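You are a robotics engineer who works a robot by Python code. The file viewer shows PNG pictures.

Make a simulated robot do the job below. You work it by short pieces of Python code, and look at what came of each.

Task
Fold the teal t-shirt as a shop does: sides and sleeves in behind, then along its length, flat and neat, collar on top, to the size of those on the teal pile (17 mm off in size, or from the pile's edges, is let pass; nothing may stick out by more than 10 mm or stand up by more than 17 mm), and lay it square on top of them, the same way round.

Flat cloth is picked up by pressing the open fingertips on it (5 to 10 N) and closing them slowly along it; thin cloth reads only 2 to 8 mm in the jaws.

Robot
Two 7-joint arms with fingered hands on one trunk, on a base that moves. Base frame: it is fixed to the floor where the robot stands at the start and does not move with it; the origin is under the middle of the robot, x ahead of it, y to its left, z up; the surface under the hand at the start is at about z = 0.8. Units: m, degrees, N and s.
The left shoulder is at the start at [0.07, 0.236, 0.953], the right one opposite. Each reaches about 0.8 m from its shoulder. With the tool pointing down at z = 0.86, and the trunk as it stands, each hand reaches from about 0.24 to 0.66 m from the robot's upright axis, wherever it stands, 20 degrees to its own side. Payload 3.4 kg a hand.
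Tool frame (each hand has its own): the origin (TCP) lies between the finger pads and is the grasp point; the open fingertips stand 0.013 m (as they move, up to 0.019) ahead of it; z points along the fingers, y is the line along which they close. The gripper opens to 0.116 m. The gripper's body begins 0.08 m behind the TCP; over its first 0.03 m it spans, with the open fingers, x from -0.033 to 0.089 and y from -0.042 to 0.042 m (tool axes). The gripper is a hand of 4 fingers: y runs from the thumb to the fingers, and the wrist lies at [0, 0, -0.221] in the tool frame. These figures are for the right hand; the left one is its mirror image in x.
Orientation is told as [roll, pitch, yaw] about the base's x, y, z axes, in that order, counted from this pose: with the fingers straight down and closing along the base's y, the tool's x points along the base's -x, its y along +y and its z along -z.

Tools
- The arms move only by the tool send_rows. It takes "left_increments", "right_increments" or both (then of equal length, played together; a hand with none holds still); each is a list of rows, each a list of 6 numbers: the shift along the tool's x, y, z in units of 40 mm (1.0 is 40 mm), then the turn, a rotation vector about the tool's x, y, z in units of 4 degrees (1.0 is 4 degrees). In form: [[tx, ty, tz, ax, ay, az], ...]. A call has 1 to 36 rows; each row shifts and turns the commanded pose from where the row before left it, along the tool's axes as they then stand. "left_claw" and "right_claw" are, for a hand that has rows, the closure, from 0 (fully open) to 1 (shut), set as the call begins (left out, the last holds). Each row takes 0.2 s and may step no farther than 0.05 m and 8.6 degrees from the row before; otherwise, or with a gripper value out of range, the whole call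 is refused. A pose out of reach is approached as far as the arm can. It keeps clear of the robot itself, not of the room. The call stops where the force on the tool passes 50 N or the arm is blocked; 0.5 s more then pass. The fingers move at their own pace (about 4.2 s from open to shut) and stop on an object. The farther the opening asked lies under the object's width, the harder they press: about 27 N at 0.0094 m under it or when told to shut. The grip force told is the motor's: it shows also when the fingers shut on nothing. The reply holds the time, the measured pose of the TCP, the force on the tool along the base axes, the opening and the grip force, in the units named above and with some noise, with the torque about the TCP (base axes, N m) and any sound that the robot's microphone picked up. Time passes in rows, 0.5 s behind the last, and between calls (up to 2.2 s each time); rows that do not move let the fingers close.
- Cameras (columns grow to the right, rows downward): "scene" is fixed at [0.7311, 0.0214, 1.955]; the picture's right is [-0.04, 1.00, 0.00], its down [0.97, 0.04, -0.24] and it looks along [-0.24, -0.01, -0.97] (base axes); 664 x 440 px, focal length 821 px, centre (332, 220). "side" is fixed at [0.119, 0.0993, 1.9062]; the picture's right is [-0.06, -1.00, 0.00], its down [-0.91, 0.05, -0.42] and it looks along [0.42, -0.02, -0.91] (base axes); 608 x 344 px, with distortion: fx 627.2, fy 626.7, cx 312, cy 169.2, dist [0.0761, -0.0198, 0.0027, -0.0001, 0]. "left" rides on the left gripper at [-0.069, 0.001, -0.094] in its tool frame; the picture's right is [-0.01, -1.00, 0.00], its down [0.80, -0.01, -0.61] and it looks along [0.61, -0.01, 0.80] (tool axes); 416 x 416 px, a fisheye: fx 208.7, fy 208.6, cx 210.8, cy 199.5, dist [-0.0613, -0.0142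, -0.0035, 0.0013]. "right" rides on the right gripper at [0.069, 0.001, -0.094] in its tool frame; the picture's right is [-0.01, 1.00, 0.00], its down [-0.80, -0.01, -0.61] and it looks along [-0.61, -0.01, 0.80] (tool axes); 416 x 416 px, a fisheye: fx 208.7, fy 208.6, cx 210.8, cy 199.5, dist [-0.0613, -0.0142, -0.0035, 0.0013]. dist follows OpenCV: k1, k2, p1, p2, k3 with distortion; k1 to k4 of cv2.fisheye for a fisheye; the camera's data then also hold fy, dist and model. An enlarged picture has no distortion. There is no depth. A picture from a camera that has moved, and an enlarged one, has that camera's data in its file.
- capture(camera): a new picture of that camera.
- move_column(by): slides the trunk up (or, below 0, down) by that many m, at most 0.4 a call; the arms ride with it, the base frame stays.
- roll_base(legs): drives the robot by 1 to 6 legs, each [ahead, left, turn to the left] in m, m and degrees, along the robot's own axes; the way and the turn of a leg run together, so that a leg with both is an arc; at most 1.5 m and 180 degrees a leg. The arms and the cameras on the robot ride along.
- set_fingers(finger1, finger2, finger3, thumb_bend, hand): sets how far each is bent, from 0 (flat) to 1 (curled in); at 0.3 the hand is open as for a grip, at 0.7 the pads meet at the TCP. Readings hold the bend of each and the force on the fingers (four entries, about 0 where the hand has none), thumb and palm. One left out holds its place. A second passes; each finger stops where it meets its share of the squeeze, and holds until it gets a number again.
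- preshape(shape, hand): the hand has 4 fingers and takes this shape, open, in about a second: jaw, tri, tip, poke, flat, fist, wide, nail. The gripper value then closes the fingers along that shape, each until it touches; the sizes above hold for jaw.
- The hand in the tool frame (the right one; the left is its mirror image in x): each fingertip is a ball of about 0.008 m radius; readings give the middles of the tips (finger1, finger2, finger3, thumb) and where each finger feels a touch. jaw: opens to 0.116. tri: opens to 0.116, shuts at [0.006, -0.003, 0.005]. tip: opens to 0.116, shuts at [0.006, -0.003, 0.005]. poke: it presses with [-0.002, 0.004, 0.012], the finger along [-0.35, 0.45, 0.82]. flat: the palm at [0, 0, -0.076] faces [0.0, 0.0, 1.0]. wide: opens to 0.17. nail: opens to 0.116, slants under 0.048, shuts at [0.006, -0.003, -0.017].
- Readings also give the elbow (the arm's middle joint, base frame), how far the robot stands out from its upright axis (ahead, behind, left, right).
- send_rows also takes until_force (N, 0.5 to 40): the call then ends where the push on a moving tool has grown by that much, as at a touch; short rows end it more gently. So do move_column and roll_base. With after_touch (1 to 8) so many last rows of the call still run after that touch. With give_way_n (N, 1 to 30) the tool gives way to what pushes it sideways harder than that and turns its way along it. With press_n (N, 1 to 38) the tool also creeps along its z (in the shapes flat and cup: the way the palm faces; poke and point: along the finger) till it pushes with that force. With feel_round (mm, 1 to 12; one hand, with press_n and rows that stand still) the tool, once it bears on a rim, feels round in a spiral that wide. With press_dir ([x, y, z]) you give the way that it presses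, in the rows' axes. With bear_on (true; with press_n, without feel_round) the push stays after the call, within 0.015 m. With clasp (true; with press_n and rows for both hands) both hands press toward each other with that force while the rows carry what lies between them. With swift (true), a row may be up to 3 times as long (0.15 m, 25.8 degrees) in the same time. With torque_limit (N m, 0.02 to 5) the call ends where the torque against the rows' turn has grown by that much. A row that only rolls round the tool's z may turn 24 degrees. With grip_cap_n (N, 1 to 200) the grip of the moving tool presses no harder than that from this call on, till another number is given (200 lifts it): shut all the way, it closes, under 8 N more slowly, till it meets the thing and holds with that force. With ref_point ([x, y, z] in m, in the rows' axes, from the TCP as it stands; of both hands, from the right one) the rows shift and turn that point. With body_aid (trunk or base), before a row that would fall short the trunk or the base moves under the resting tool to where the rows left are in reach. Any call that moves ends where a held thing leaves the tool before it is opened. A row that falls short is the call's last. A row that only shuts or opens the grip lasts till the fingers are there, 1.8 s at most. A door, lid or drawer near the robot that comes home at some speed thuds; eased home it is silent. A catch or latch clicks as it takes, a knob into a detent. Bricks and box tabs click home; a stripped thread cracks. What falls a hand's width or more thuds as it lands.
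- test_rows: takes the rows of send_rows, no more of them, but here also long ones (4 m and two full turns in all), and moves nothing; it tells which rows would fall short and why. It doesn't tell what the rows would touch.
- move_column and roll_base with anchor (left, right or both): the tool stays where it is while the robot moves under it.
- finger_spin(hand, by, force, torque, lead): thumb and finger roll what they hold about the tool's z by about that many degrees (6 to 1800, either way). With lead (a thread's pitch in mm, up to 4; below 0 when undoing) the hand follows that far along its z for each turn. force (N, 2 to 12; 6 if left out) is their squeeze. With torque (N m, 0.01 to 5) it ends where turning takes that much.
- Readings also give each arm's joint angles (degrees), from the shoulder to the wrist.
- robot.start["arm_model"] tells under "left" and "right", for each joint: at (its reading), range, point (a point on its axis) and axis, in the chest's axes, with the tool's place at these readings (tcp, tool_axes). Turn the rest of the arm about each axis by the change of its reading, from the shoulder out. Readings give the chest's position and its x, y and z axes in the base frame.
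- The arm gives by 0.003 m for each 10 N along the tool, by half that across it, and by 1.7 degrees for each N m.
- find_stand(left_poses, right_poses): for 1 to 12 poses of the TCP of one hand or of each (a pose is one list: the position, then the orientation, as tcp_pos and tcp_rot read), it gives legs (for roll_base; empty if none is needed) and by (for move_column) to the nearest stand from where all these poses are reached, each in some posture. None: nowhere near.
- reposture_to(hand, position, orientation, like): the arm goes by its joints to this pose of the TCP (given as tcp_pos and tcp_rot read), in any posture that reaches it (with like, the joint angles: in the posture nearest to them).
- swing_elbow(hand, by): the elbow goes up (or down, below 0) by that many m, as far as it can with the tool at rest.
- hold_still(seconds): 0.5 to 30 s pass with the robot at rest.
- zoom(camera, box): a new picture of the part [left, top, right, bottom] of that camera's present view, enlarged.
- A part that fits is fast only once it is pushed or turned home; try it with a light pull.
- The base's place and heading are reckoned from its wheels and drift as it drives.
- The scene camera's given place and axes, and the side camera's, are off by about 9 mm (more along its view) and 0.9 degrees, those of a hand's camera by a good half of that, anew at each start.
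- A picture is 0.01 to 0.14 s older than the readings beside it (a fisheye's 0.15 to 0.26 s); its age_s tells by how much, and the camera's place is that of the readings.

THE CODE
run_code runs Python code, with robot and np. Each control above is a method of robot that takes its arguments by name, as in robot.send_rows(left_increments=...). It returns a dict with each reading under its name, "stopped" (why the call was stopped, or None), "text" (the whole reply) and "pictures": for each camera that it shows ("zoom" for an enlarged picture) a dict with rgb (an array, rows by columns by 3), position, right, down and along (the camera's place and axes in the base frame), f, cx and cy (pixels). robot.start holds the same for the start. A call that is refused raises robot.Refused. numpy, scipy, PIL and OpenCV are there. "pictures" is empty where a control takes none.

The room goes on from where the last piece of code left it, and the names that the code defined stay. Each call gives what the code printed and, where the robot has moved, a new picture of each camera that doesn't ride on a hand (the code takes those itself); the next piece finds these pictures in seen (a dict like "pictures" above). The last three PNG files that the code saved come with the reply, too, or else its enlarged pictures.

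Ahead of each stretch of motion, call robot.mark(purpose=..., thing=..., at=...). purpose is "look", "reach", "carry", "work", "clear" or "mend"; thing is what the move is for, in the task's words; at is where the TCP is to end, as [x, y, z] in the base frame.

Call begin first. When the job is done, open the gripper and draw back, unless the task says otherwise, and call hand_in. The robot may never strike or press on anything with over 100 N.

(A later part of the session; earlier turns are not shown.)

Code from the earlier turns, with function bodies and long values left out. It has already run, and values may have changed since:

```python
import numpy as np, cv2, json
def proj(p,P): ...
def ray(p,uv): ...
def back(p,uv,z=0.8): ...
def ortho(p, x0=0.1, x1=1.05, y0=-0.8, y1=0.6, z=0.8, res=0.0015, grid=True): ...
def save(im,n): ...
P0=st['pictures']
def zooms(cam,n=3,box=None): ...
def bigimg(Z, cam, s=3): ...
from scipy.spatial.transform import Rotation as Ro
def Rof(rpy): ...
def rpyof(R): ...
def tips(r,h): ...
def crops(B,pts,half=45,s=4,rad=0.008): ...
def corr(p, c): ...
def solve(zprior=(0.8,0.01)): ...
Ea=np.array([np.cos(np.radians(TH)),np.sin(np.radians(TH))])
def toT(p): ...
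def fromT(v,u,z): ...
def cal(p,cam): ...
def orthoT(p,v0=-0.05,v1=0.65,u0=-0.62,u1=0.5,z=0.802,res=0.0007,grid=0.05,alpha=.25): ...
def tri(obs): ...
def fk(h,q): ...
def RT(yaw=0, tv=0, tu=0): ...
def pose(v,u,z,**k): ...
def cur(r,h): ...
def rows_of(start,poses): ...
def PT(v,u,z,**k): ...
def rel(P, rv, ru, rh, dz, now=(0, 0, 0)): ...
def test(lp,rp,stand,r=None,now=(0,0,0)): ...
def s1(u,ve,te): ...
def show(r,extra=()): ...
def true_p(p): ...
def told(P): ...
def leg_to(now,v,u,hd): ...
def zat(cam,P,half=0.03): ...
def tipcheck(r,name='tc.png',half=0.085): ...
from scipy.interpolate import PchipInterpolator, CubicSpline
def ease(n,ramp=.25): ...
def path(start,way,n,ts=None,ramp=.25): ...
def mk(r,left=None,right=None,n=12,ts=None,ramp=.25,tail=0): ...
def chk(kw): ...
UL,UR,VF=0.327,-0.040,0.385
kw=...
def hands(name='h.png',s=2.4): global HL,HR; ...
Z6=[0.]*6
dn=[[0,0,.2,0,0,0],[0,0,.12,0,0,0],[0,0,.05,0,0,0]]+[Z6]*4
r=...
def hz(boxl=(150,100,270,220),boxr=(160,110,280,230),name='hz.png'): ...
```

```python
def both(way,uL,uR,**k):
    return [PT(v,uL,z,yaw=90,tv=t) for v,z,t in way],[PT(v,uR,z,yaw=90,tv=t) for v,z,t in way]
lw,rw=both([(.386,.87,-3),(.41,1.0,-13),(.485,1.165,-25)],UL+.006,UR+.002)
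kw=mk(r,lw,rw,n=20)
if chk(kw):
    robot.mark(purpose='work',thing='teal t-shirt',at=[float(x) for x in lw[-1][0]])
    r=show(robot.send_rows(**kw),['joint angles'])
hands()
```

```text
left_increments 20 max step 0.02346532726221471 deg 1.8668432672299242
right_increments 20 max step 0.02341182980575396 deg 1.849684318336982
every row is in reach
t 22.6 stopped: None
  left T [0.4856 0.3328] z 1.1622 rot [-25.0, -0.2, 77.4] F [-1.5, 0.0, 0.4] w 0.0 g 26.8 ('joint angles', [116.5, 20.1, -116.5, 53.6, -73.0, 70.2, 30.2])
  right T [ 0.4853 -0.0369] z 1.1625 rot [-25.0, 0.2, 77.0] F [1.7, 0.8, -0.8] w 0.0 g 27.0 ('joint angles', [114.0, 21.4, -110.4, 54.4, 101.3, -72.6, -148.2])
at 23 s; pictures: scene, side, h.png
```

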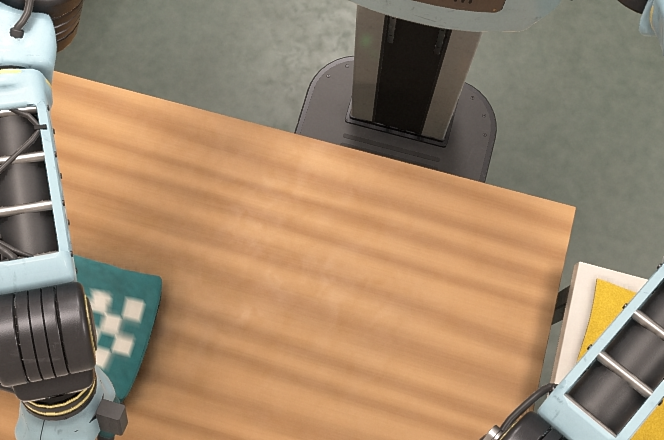

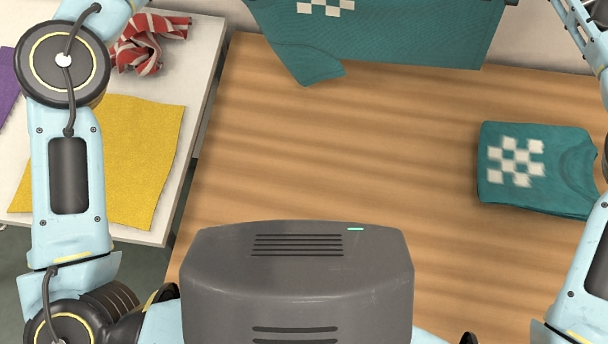

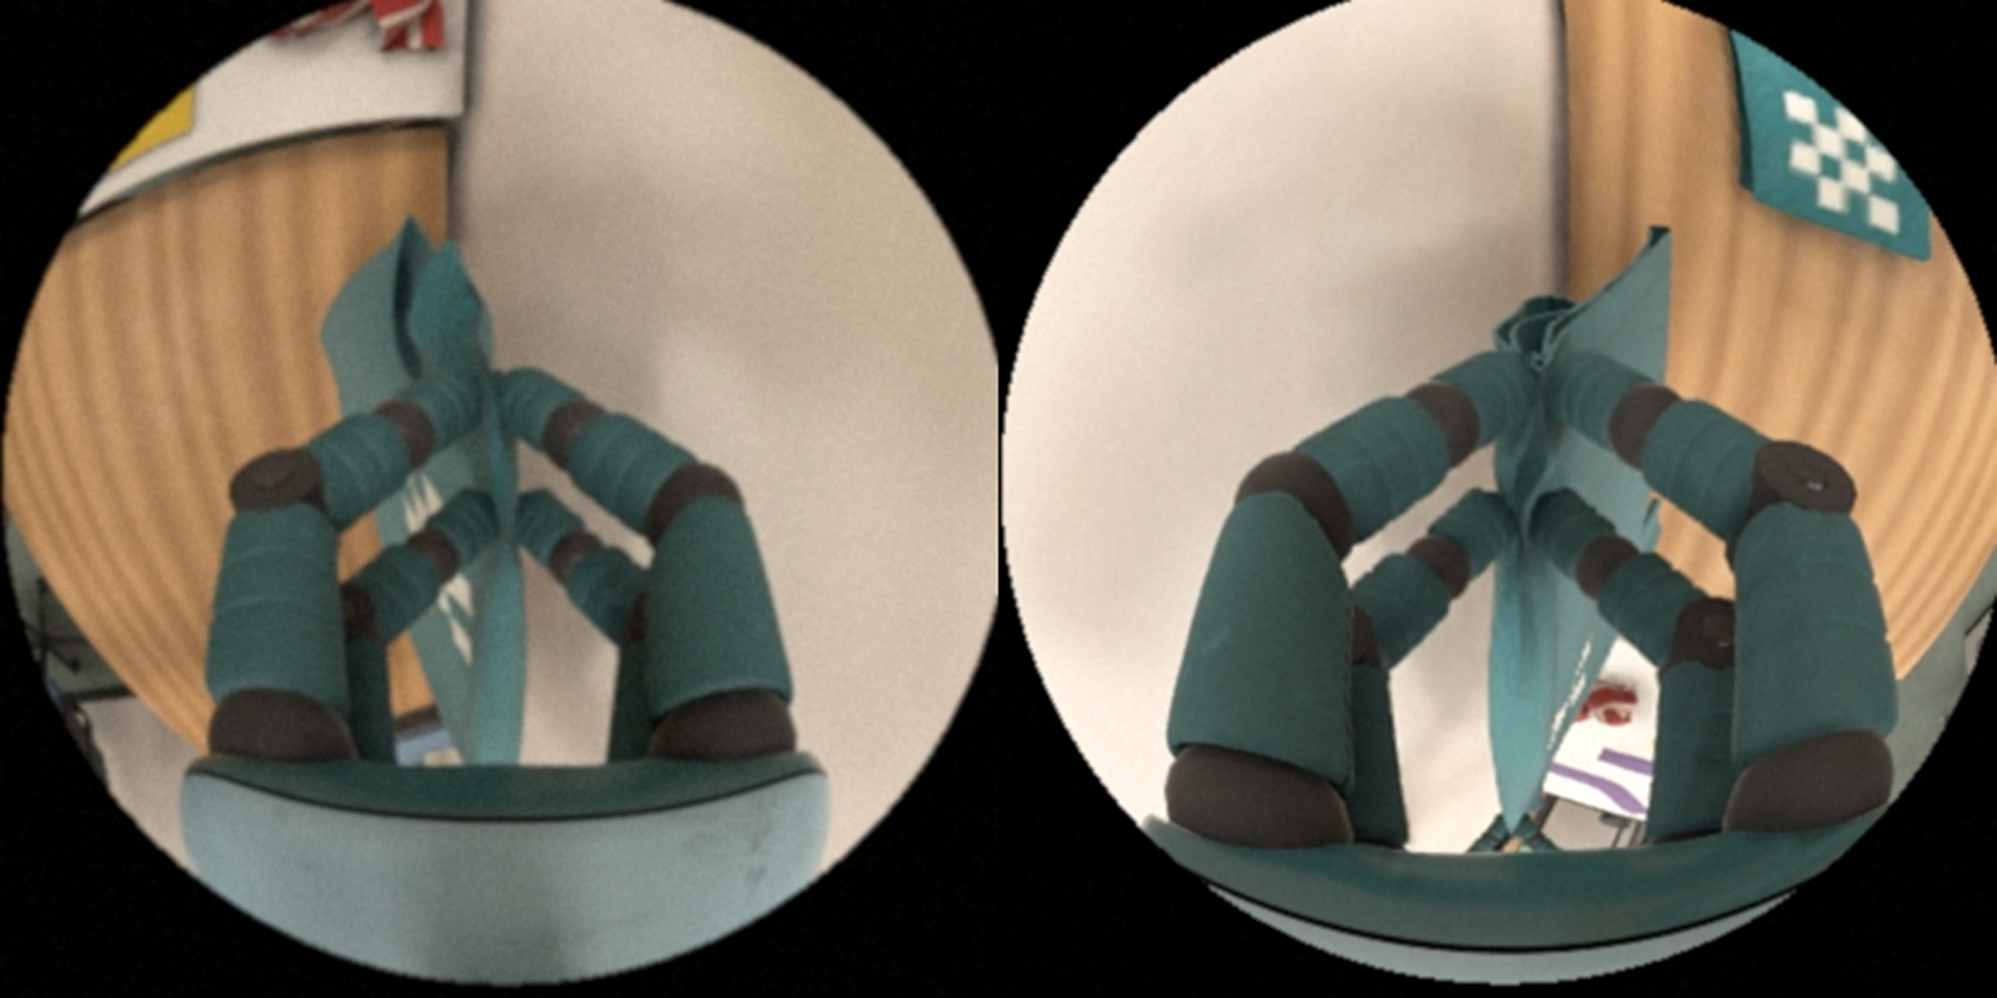

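```python
up=lambda im,s=2: cv2.resize(im,None,fx=s,fy=s,interpolation=cv2.INTER_CUBIC)
z=cal(robot.zoom(camera='side',box=[230,0,410,102])['pictures']['zoom'],'side'); save(up(z['rgb']),'a.png'); zs=z
PileD=cal(robot.zoom(camera='side',box=[460,110,608,230])['pictures']['zoom'],'side')
save(orthoT(PileD,v0=0.22,v1=0.50,u0=-0.36,u1=-0.06,res=0.0003,grid=0.02,z=0.832),'pile2.png')
def onplane_v(p,uv,v):
    d=ray(p,uv); n=np.array([*Ea,0]); t=((fromT(v,0,0)-p['position'])@n)/(d@n); P=p['position']+d*t[:,None]; return np.c_[toT(P),P[:,2]]
print(onplane_v(cal(P0['side'],'side'),[(305,86),(346,73),(481,69)],.485))
```

```text
[[ 0.485       0.26528269  0.79312801]
 [ 0.485       0.18148916  0.86102479]
 [ 0.485      -0.06627474  0.93161349]]
at 23 s; pictures: a.png, pile2.png
```

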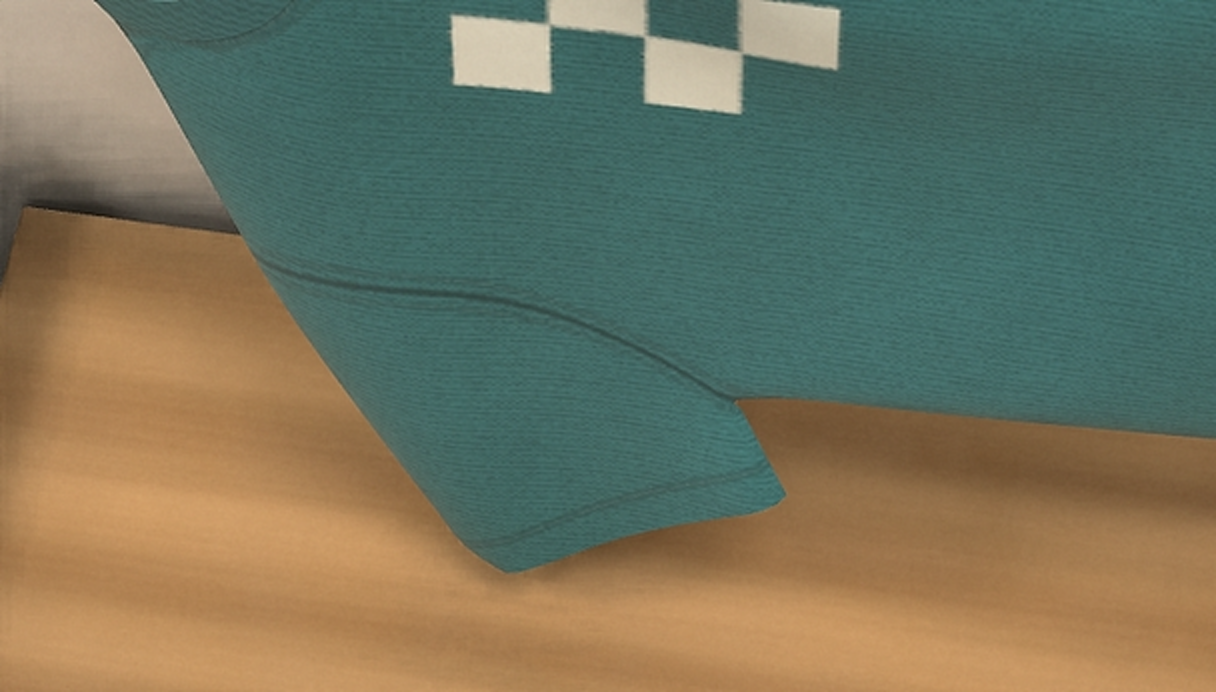

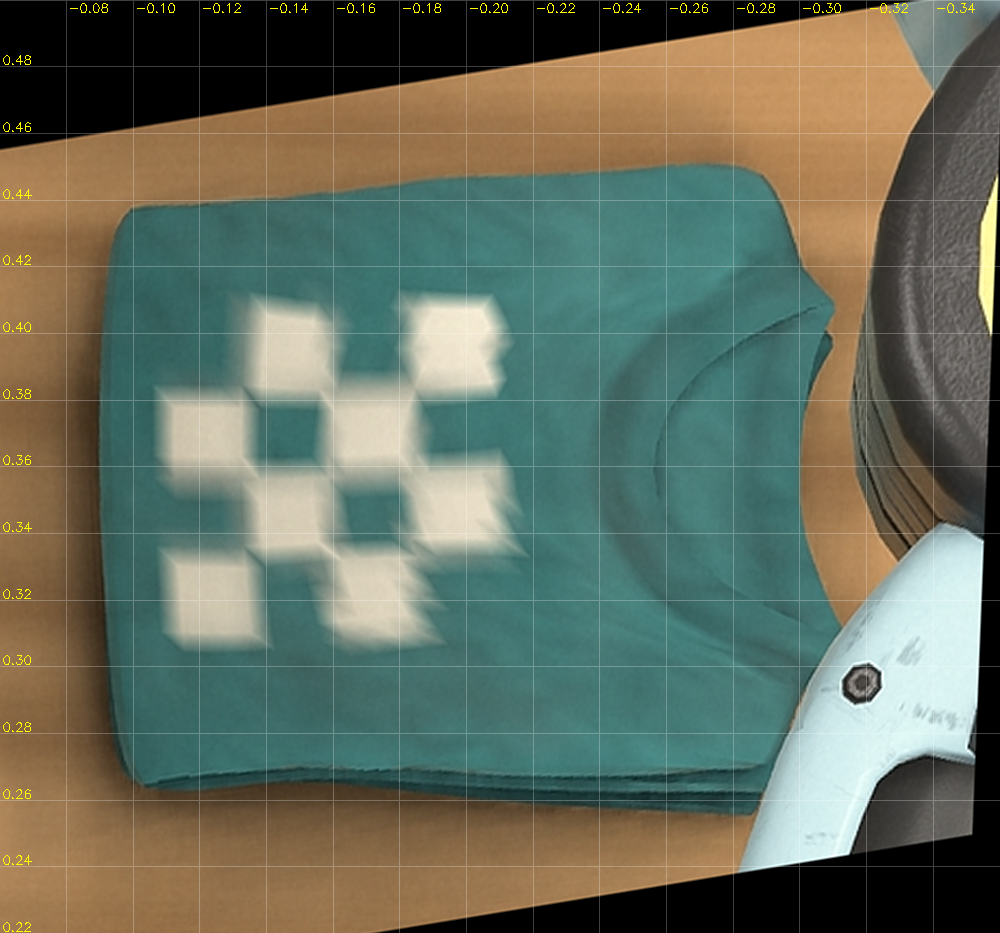

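```python
zr=cal(robot.zoom(camera='right',box=[230,170,320,260])['pictures']['zoom'],'right')
zl=cal(robot.zoom(camera='left',box=[110,110,210,210])['pictures']['zoom'],'left')
ims=[]
for p in (zl,zr):
    im=up(p['rgb']); d=ray(zs,(510/2,573/2))[0]
    for zt in (0.8,0.82,0.84,0.86):
        P=zs['position']+d*(zt-zs['position'][2])/d[2]; q=proj(p,P)*2; cv2.circle(im,(int(q[0]),int(q[1])),3,(255,0,0),-1); cv2.putText(im,'%.2f'%zt,(int(q[0])+5,int(q[1])),0,.4,(255,255,0),1)
    ims.append(im)
save(np.hstack(ims),'a.png')
```

```text
at 23 s; pictures: a.png
```

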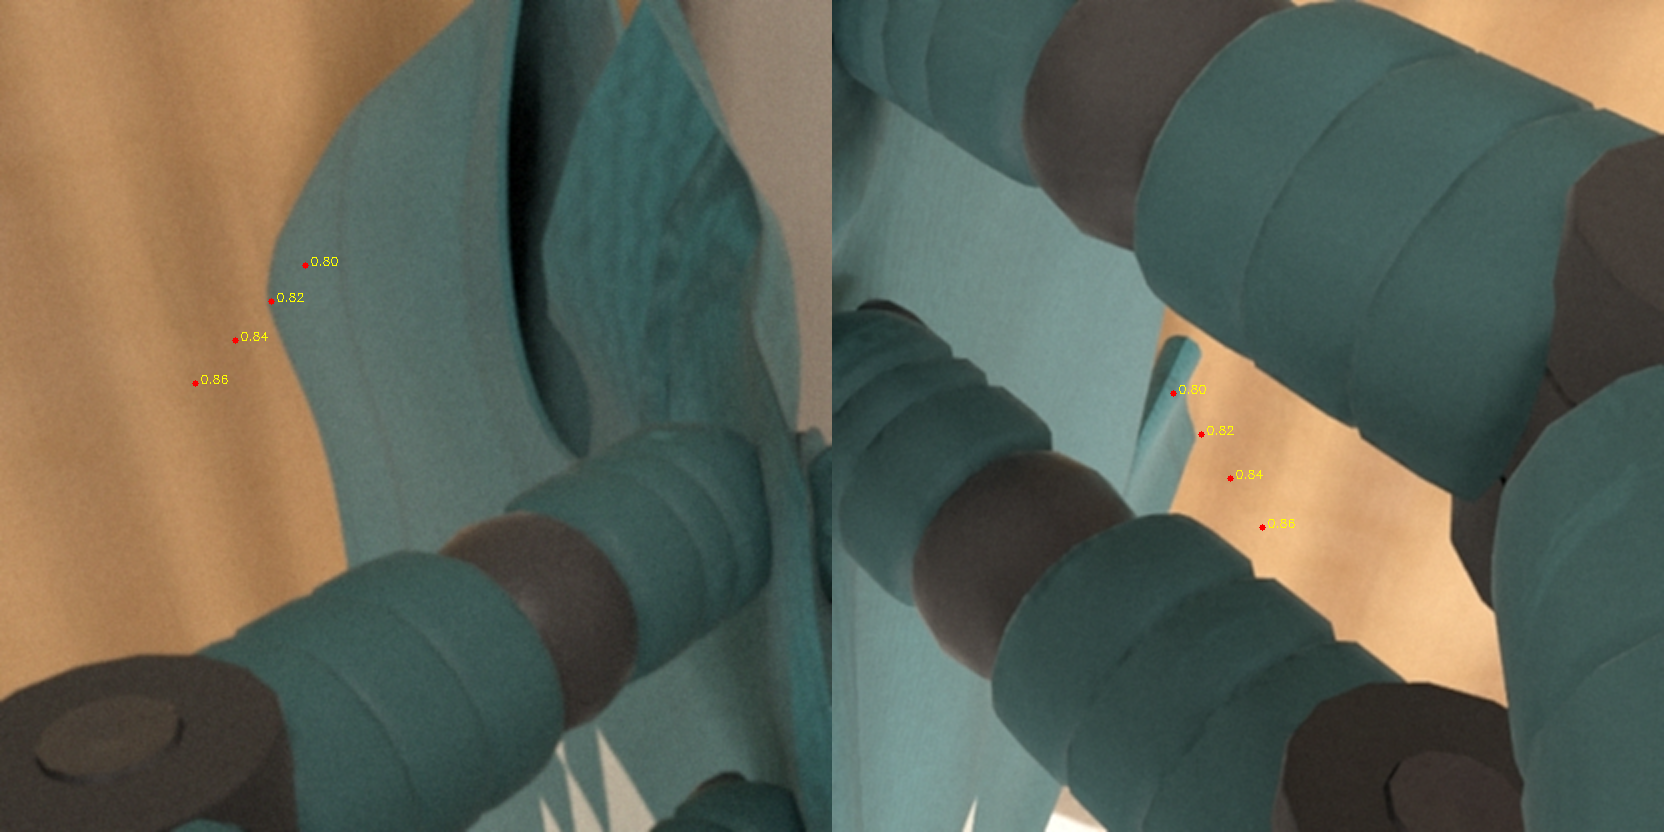

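```python
lw,rw=both([(.453,1.147,-25),(.395,1.108,-25),(.245,.965,-22),(.125,.846,-17),(.095,.823,-15)],UL+.007,UR+.002)
kw=mk(r,lw,rw,n=30,ramp=.2)
if chk(kw):
    robot.mark(purpose='work',thing='teal t-shirt',at=[float(x) for x in lw[-1][0]])
    r=show(robot.send_rows(**kw),['joint angles'])
    hands()
    def top(name='top.png',box=(150,100,600,440),n=2,z=0.805,**k):
        global TS
        TS=cal(bigimg(zooms('scene',n,box),'scene'),'scene')
        a=dict(v0=-0.02,v1=0.5,u0=-0.16,u1=0.46,res=0.0004,z=z,grid=0.05); a.update(k)
        im=orthoT(TS,**a); save(im,name)
    top()
```

```text
left_increments 30 max step 0.020962412459738768 deg 0.7696783792316683
right_increments 30 max step 0.020955145834339054 deg 0.7694715796058775
every row is in reach
t 30.2 stopped: None
  left T [0.0948 0.3337] z 0.8232 rot [-15.1, 0.1, 77.3] F [-0.4, -0.5, 1.1] w 0.0 g 27.0 ('joint angles', [77.3, 58.6, -126.8, 137.8, -149.5, 66.9, 97.6])
  right T [ 0.0942 -0.0382] z 0.8228 rot [-15.0, 0.0, 77.2] F [1.9, 0.9, 0.4] w 0.0 g 27.0 ('joint angles', [75.3, 58.2, -124.9, 137.7, 30.5, -68.1, -82.2])
at 30 s; pictures: scene, side, h.png, top.png
```

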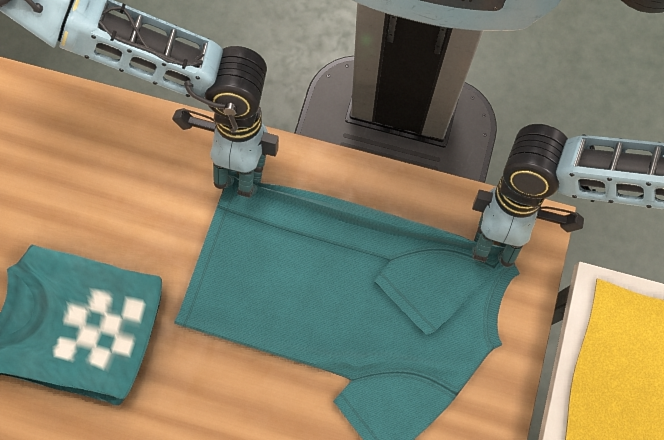

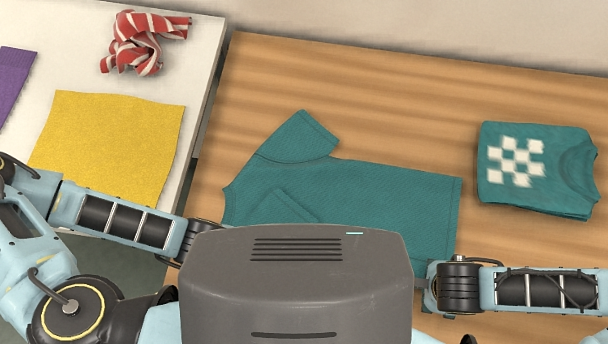

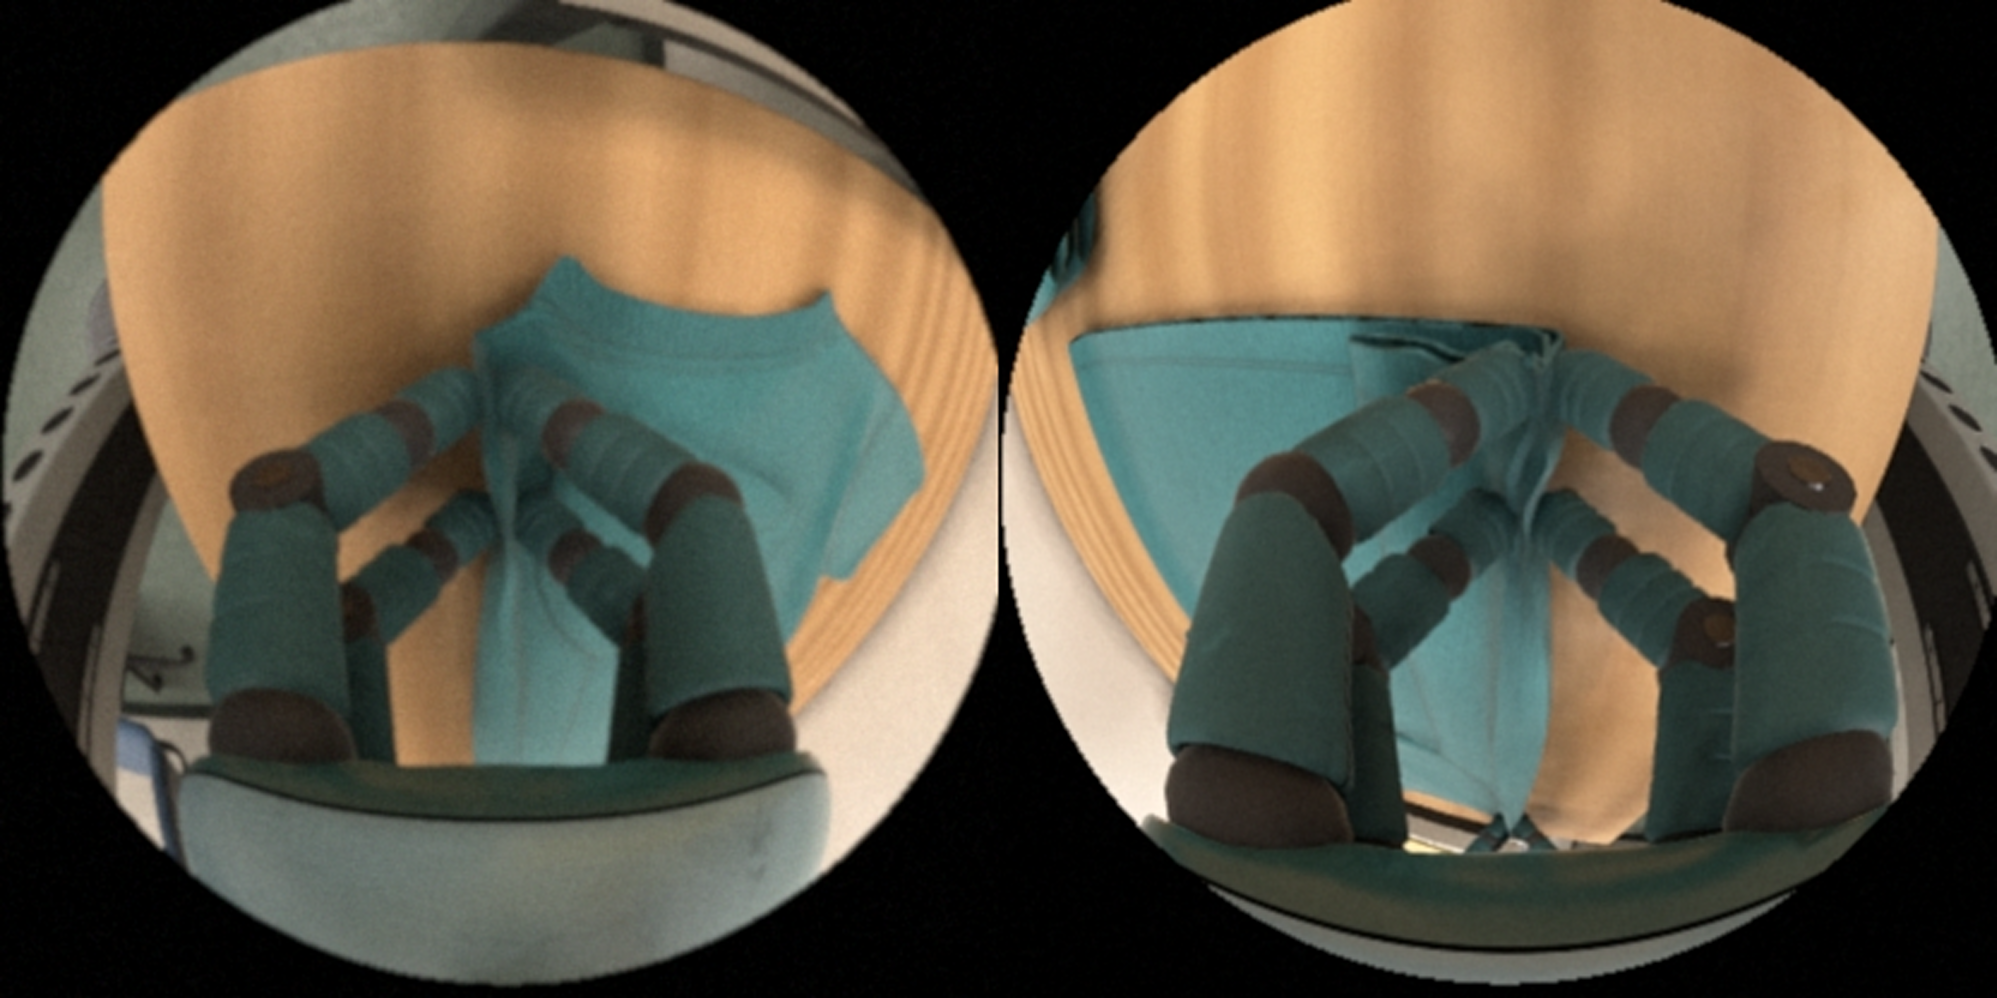

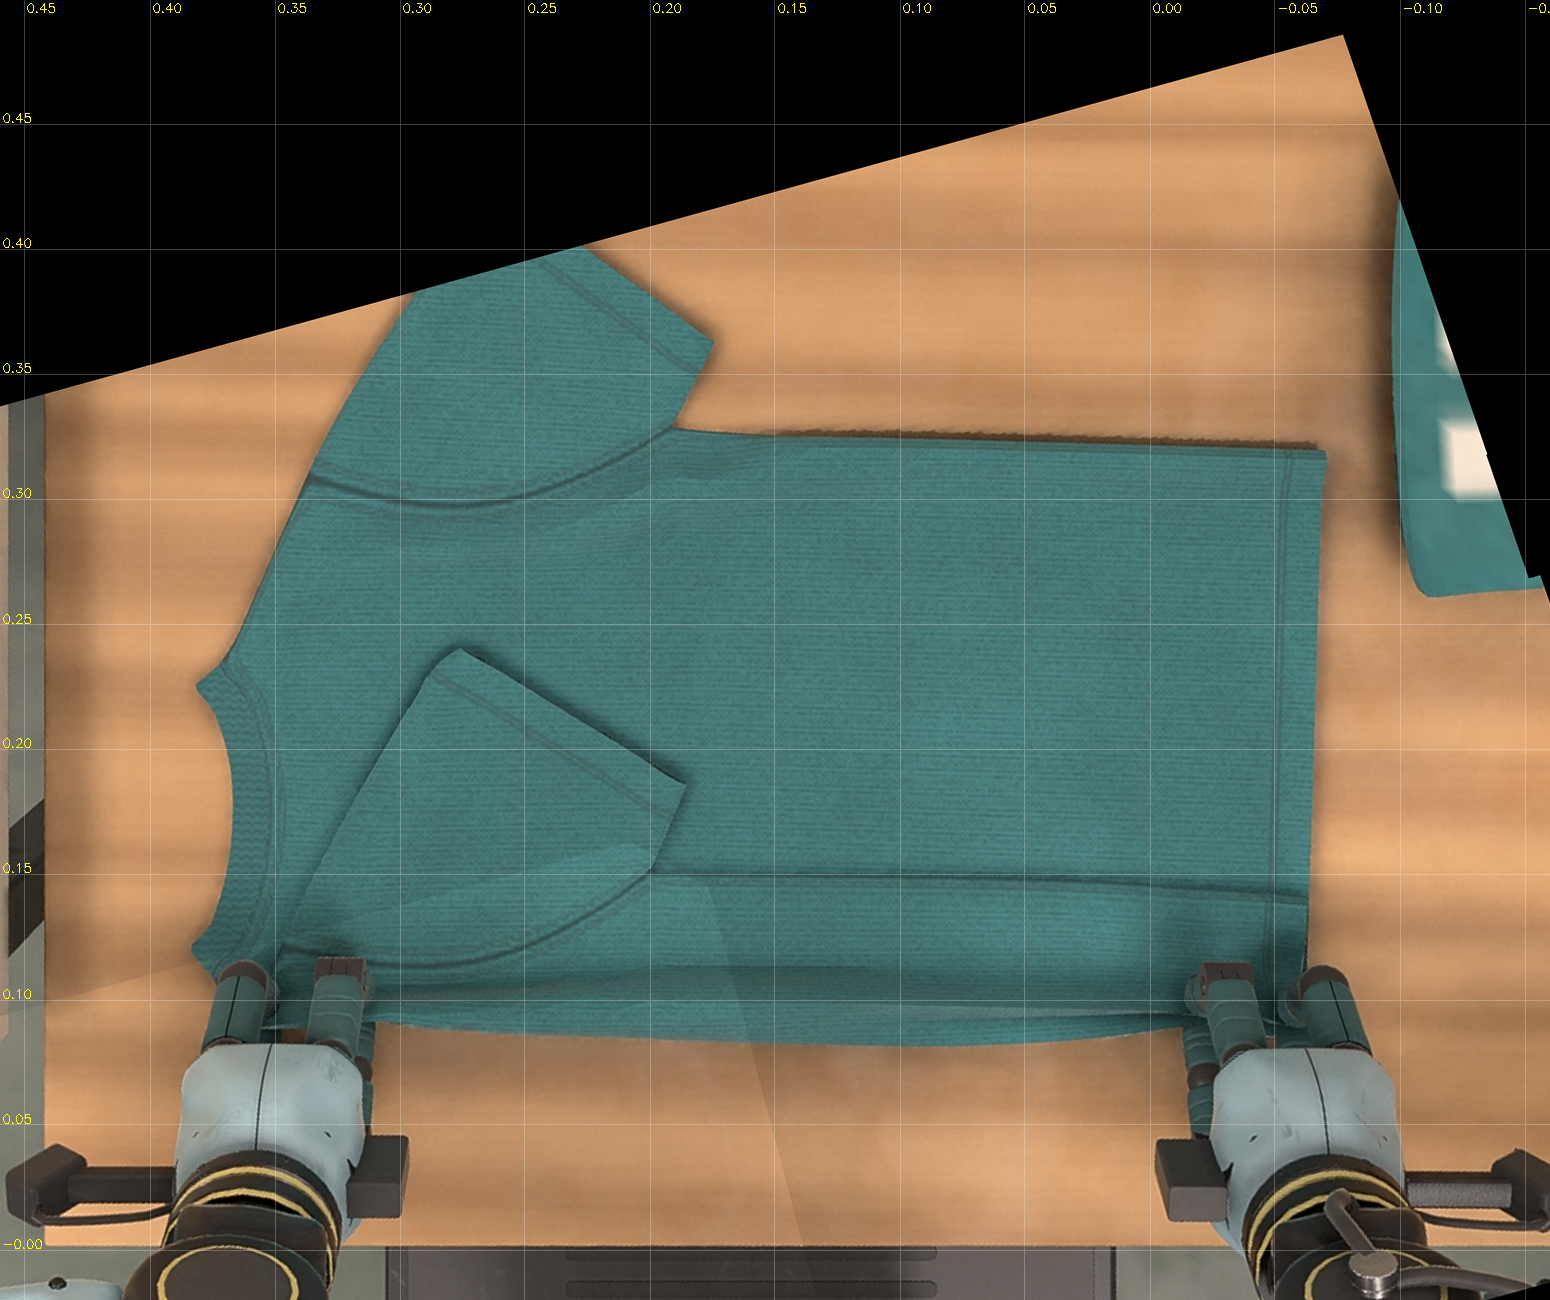

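```python
lw,rw=both([(.088,.835,-12),(.088,.86,-6),(.11,.895,0)],UL+.007,UR+.002)
kw=mk(r,lw,rw,n=8)
kw={k:[Z6]*3+v for k,v in kw.items()}
if chk(kw):
    robot.mark(purpose='clear',thing='teal t-shirt',at=[float(x) for x in lw[-1][0]])
    r=show(robot.send_rows(**kw,left_claw=.74,right_claw=.74),['joint angles'])
    hands(); top()
    TD=cal(bigimg(zooms('side',2,(200,90,480,240)),'side'),'side'); save(orthoT(TD,v0=0.2,v1=0.5,u0=-0.16,u1=0.46,res=0.0004,z=0.805),'side.png')
```

```text
left_increments 11 max step 0.012989199568021956 deg 3.2063471765492753
right_increments 11 max step 0.013000596611458618 deg 3.1988644351026996
every row is in reach
t 33.6 stopped: None
  left T [0.1102 0.3335] z 0.8946 rot [0.2, -0.1, 77.2] F [0.0, 0.0, 0.3] w 0.0314 g 0.2 ('joint angles', [91.4, 60.1, -117.4, 135.3, -108.6, 71.5, 78.0])
  right T [ 0.1103 -0.0383] z 0.8939 rot [-0.1, -0.1, 77.1] F [-1.3, -0.1, -0.6] w 0.0326 g 0.1 ('joint angles', [88.3, 60.2, -114.4, 135.6, 70.0, -72.7, -101.1])
at 34 s; pictures: scene, side, h.png, top.png, side.png
```

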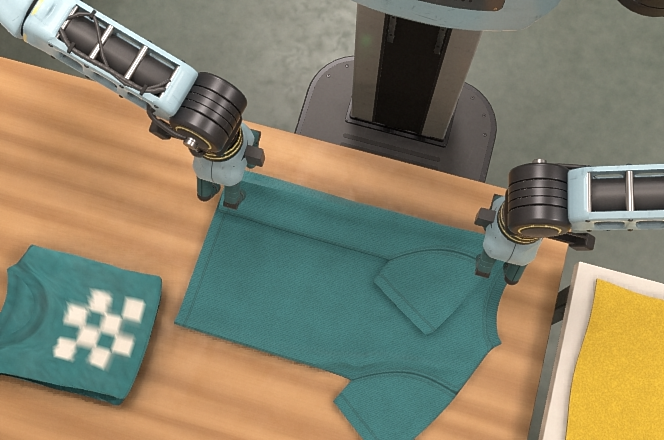

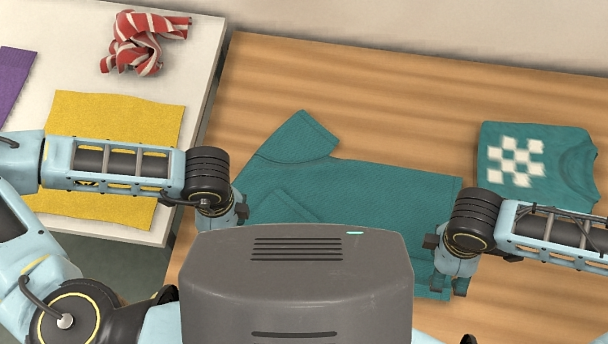

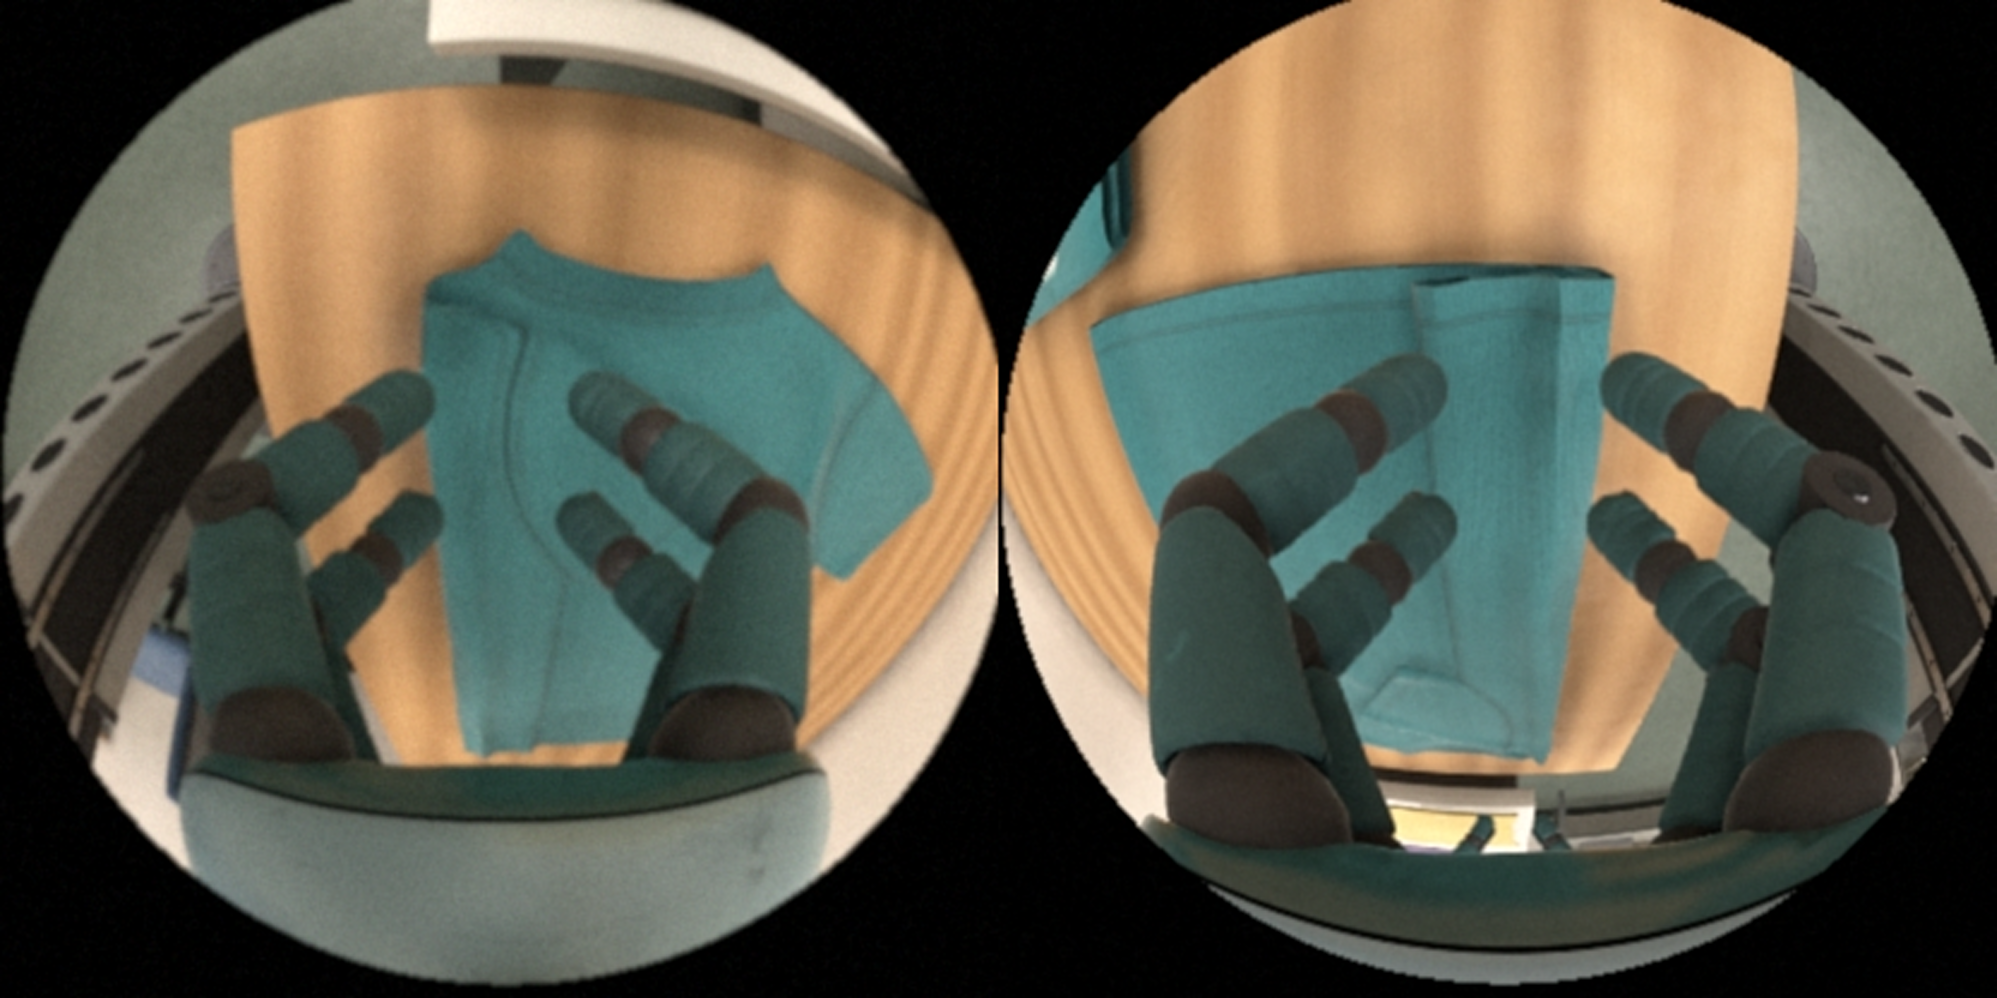

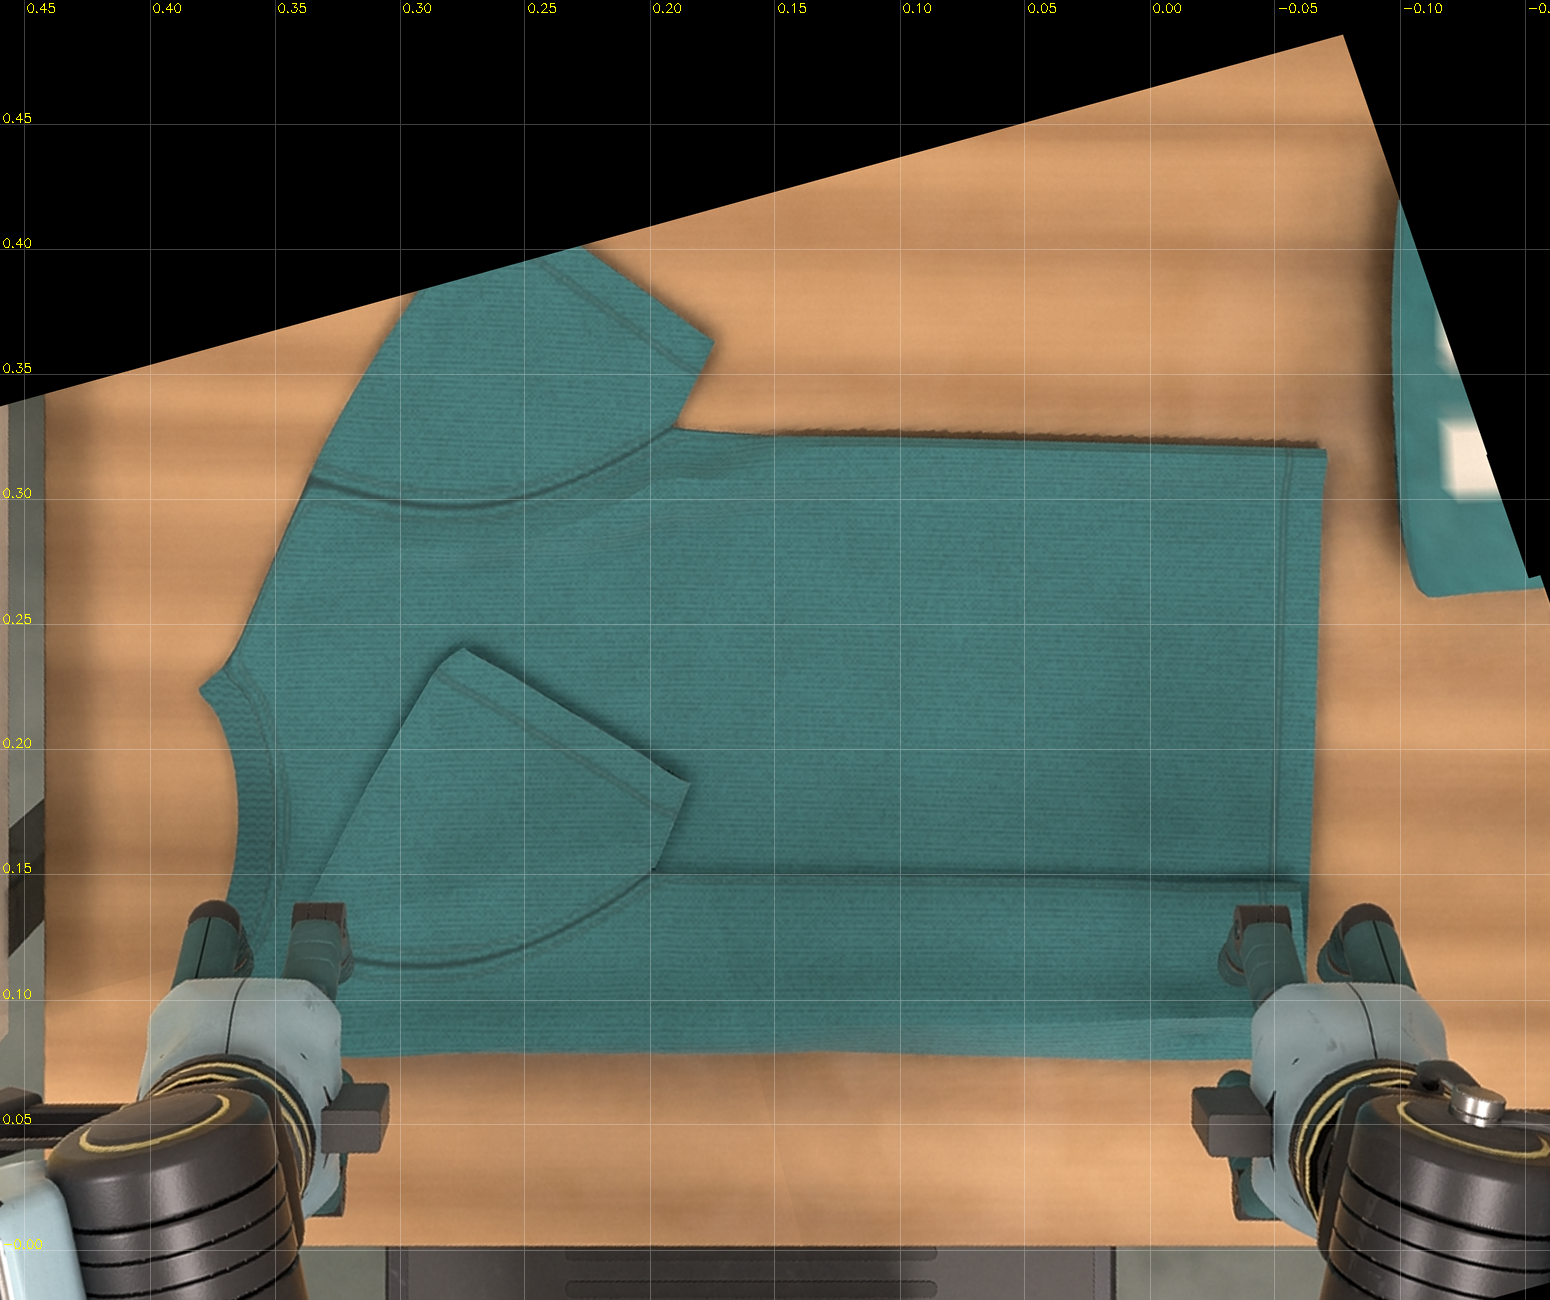

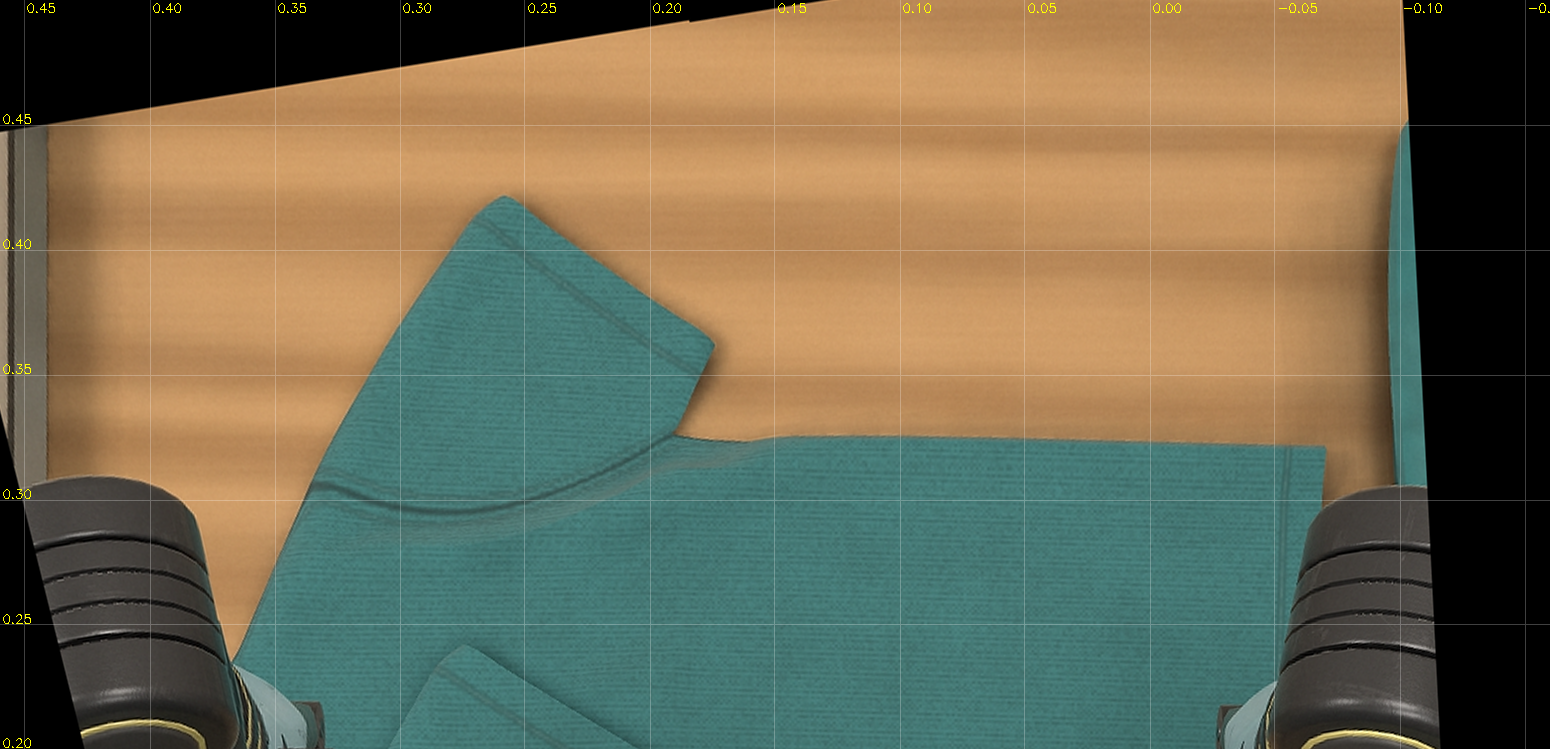

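```python
gam=lambda im,g=.7:(255*(im/255.)**g).astype(np.uint8)
a=zat('scene',fromT(.32,-.05,.803),.035); b=zat('scene',fromT(.32,.18,.803),.05)
save(np.vstack([up(gam(a['rgb']),1.6),up(gam(b['rgb']),1.6)]),'a.png')
hz((150,80,250,180),(20,95,100,175))
```

```text
at 34 s; pictures: a.png, hz.png
```

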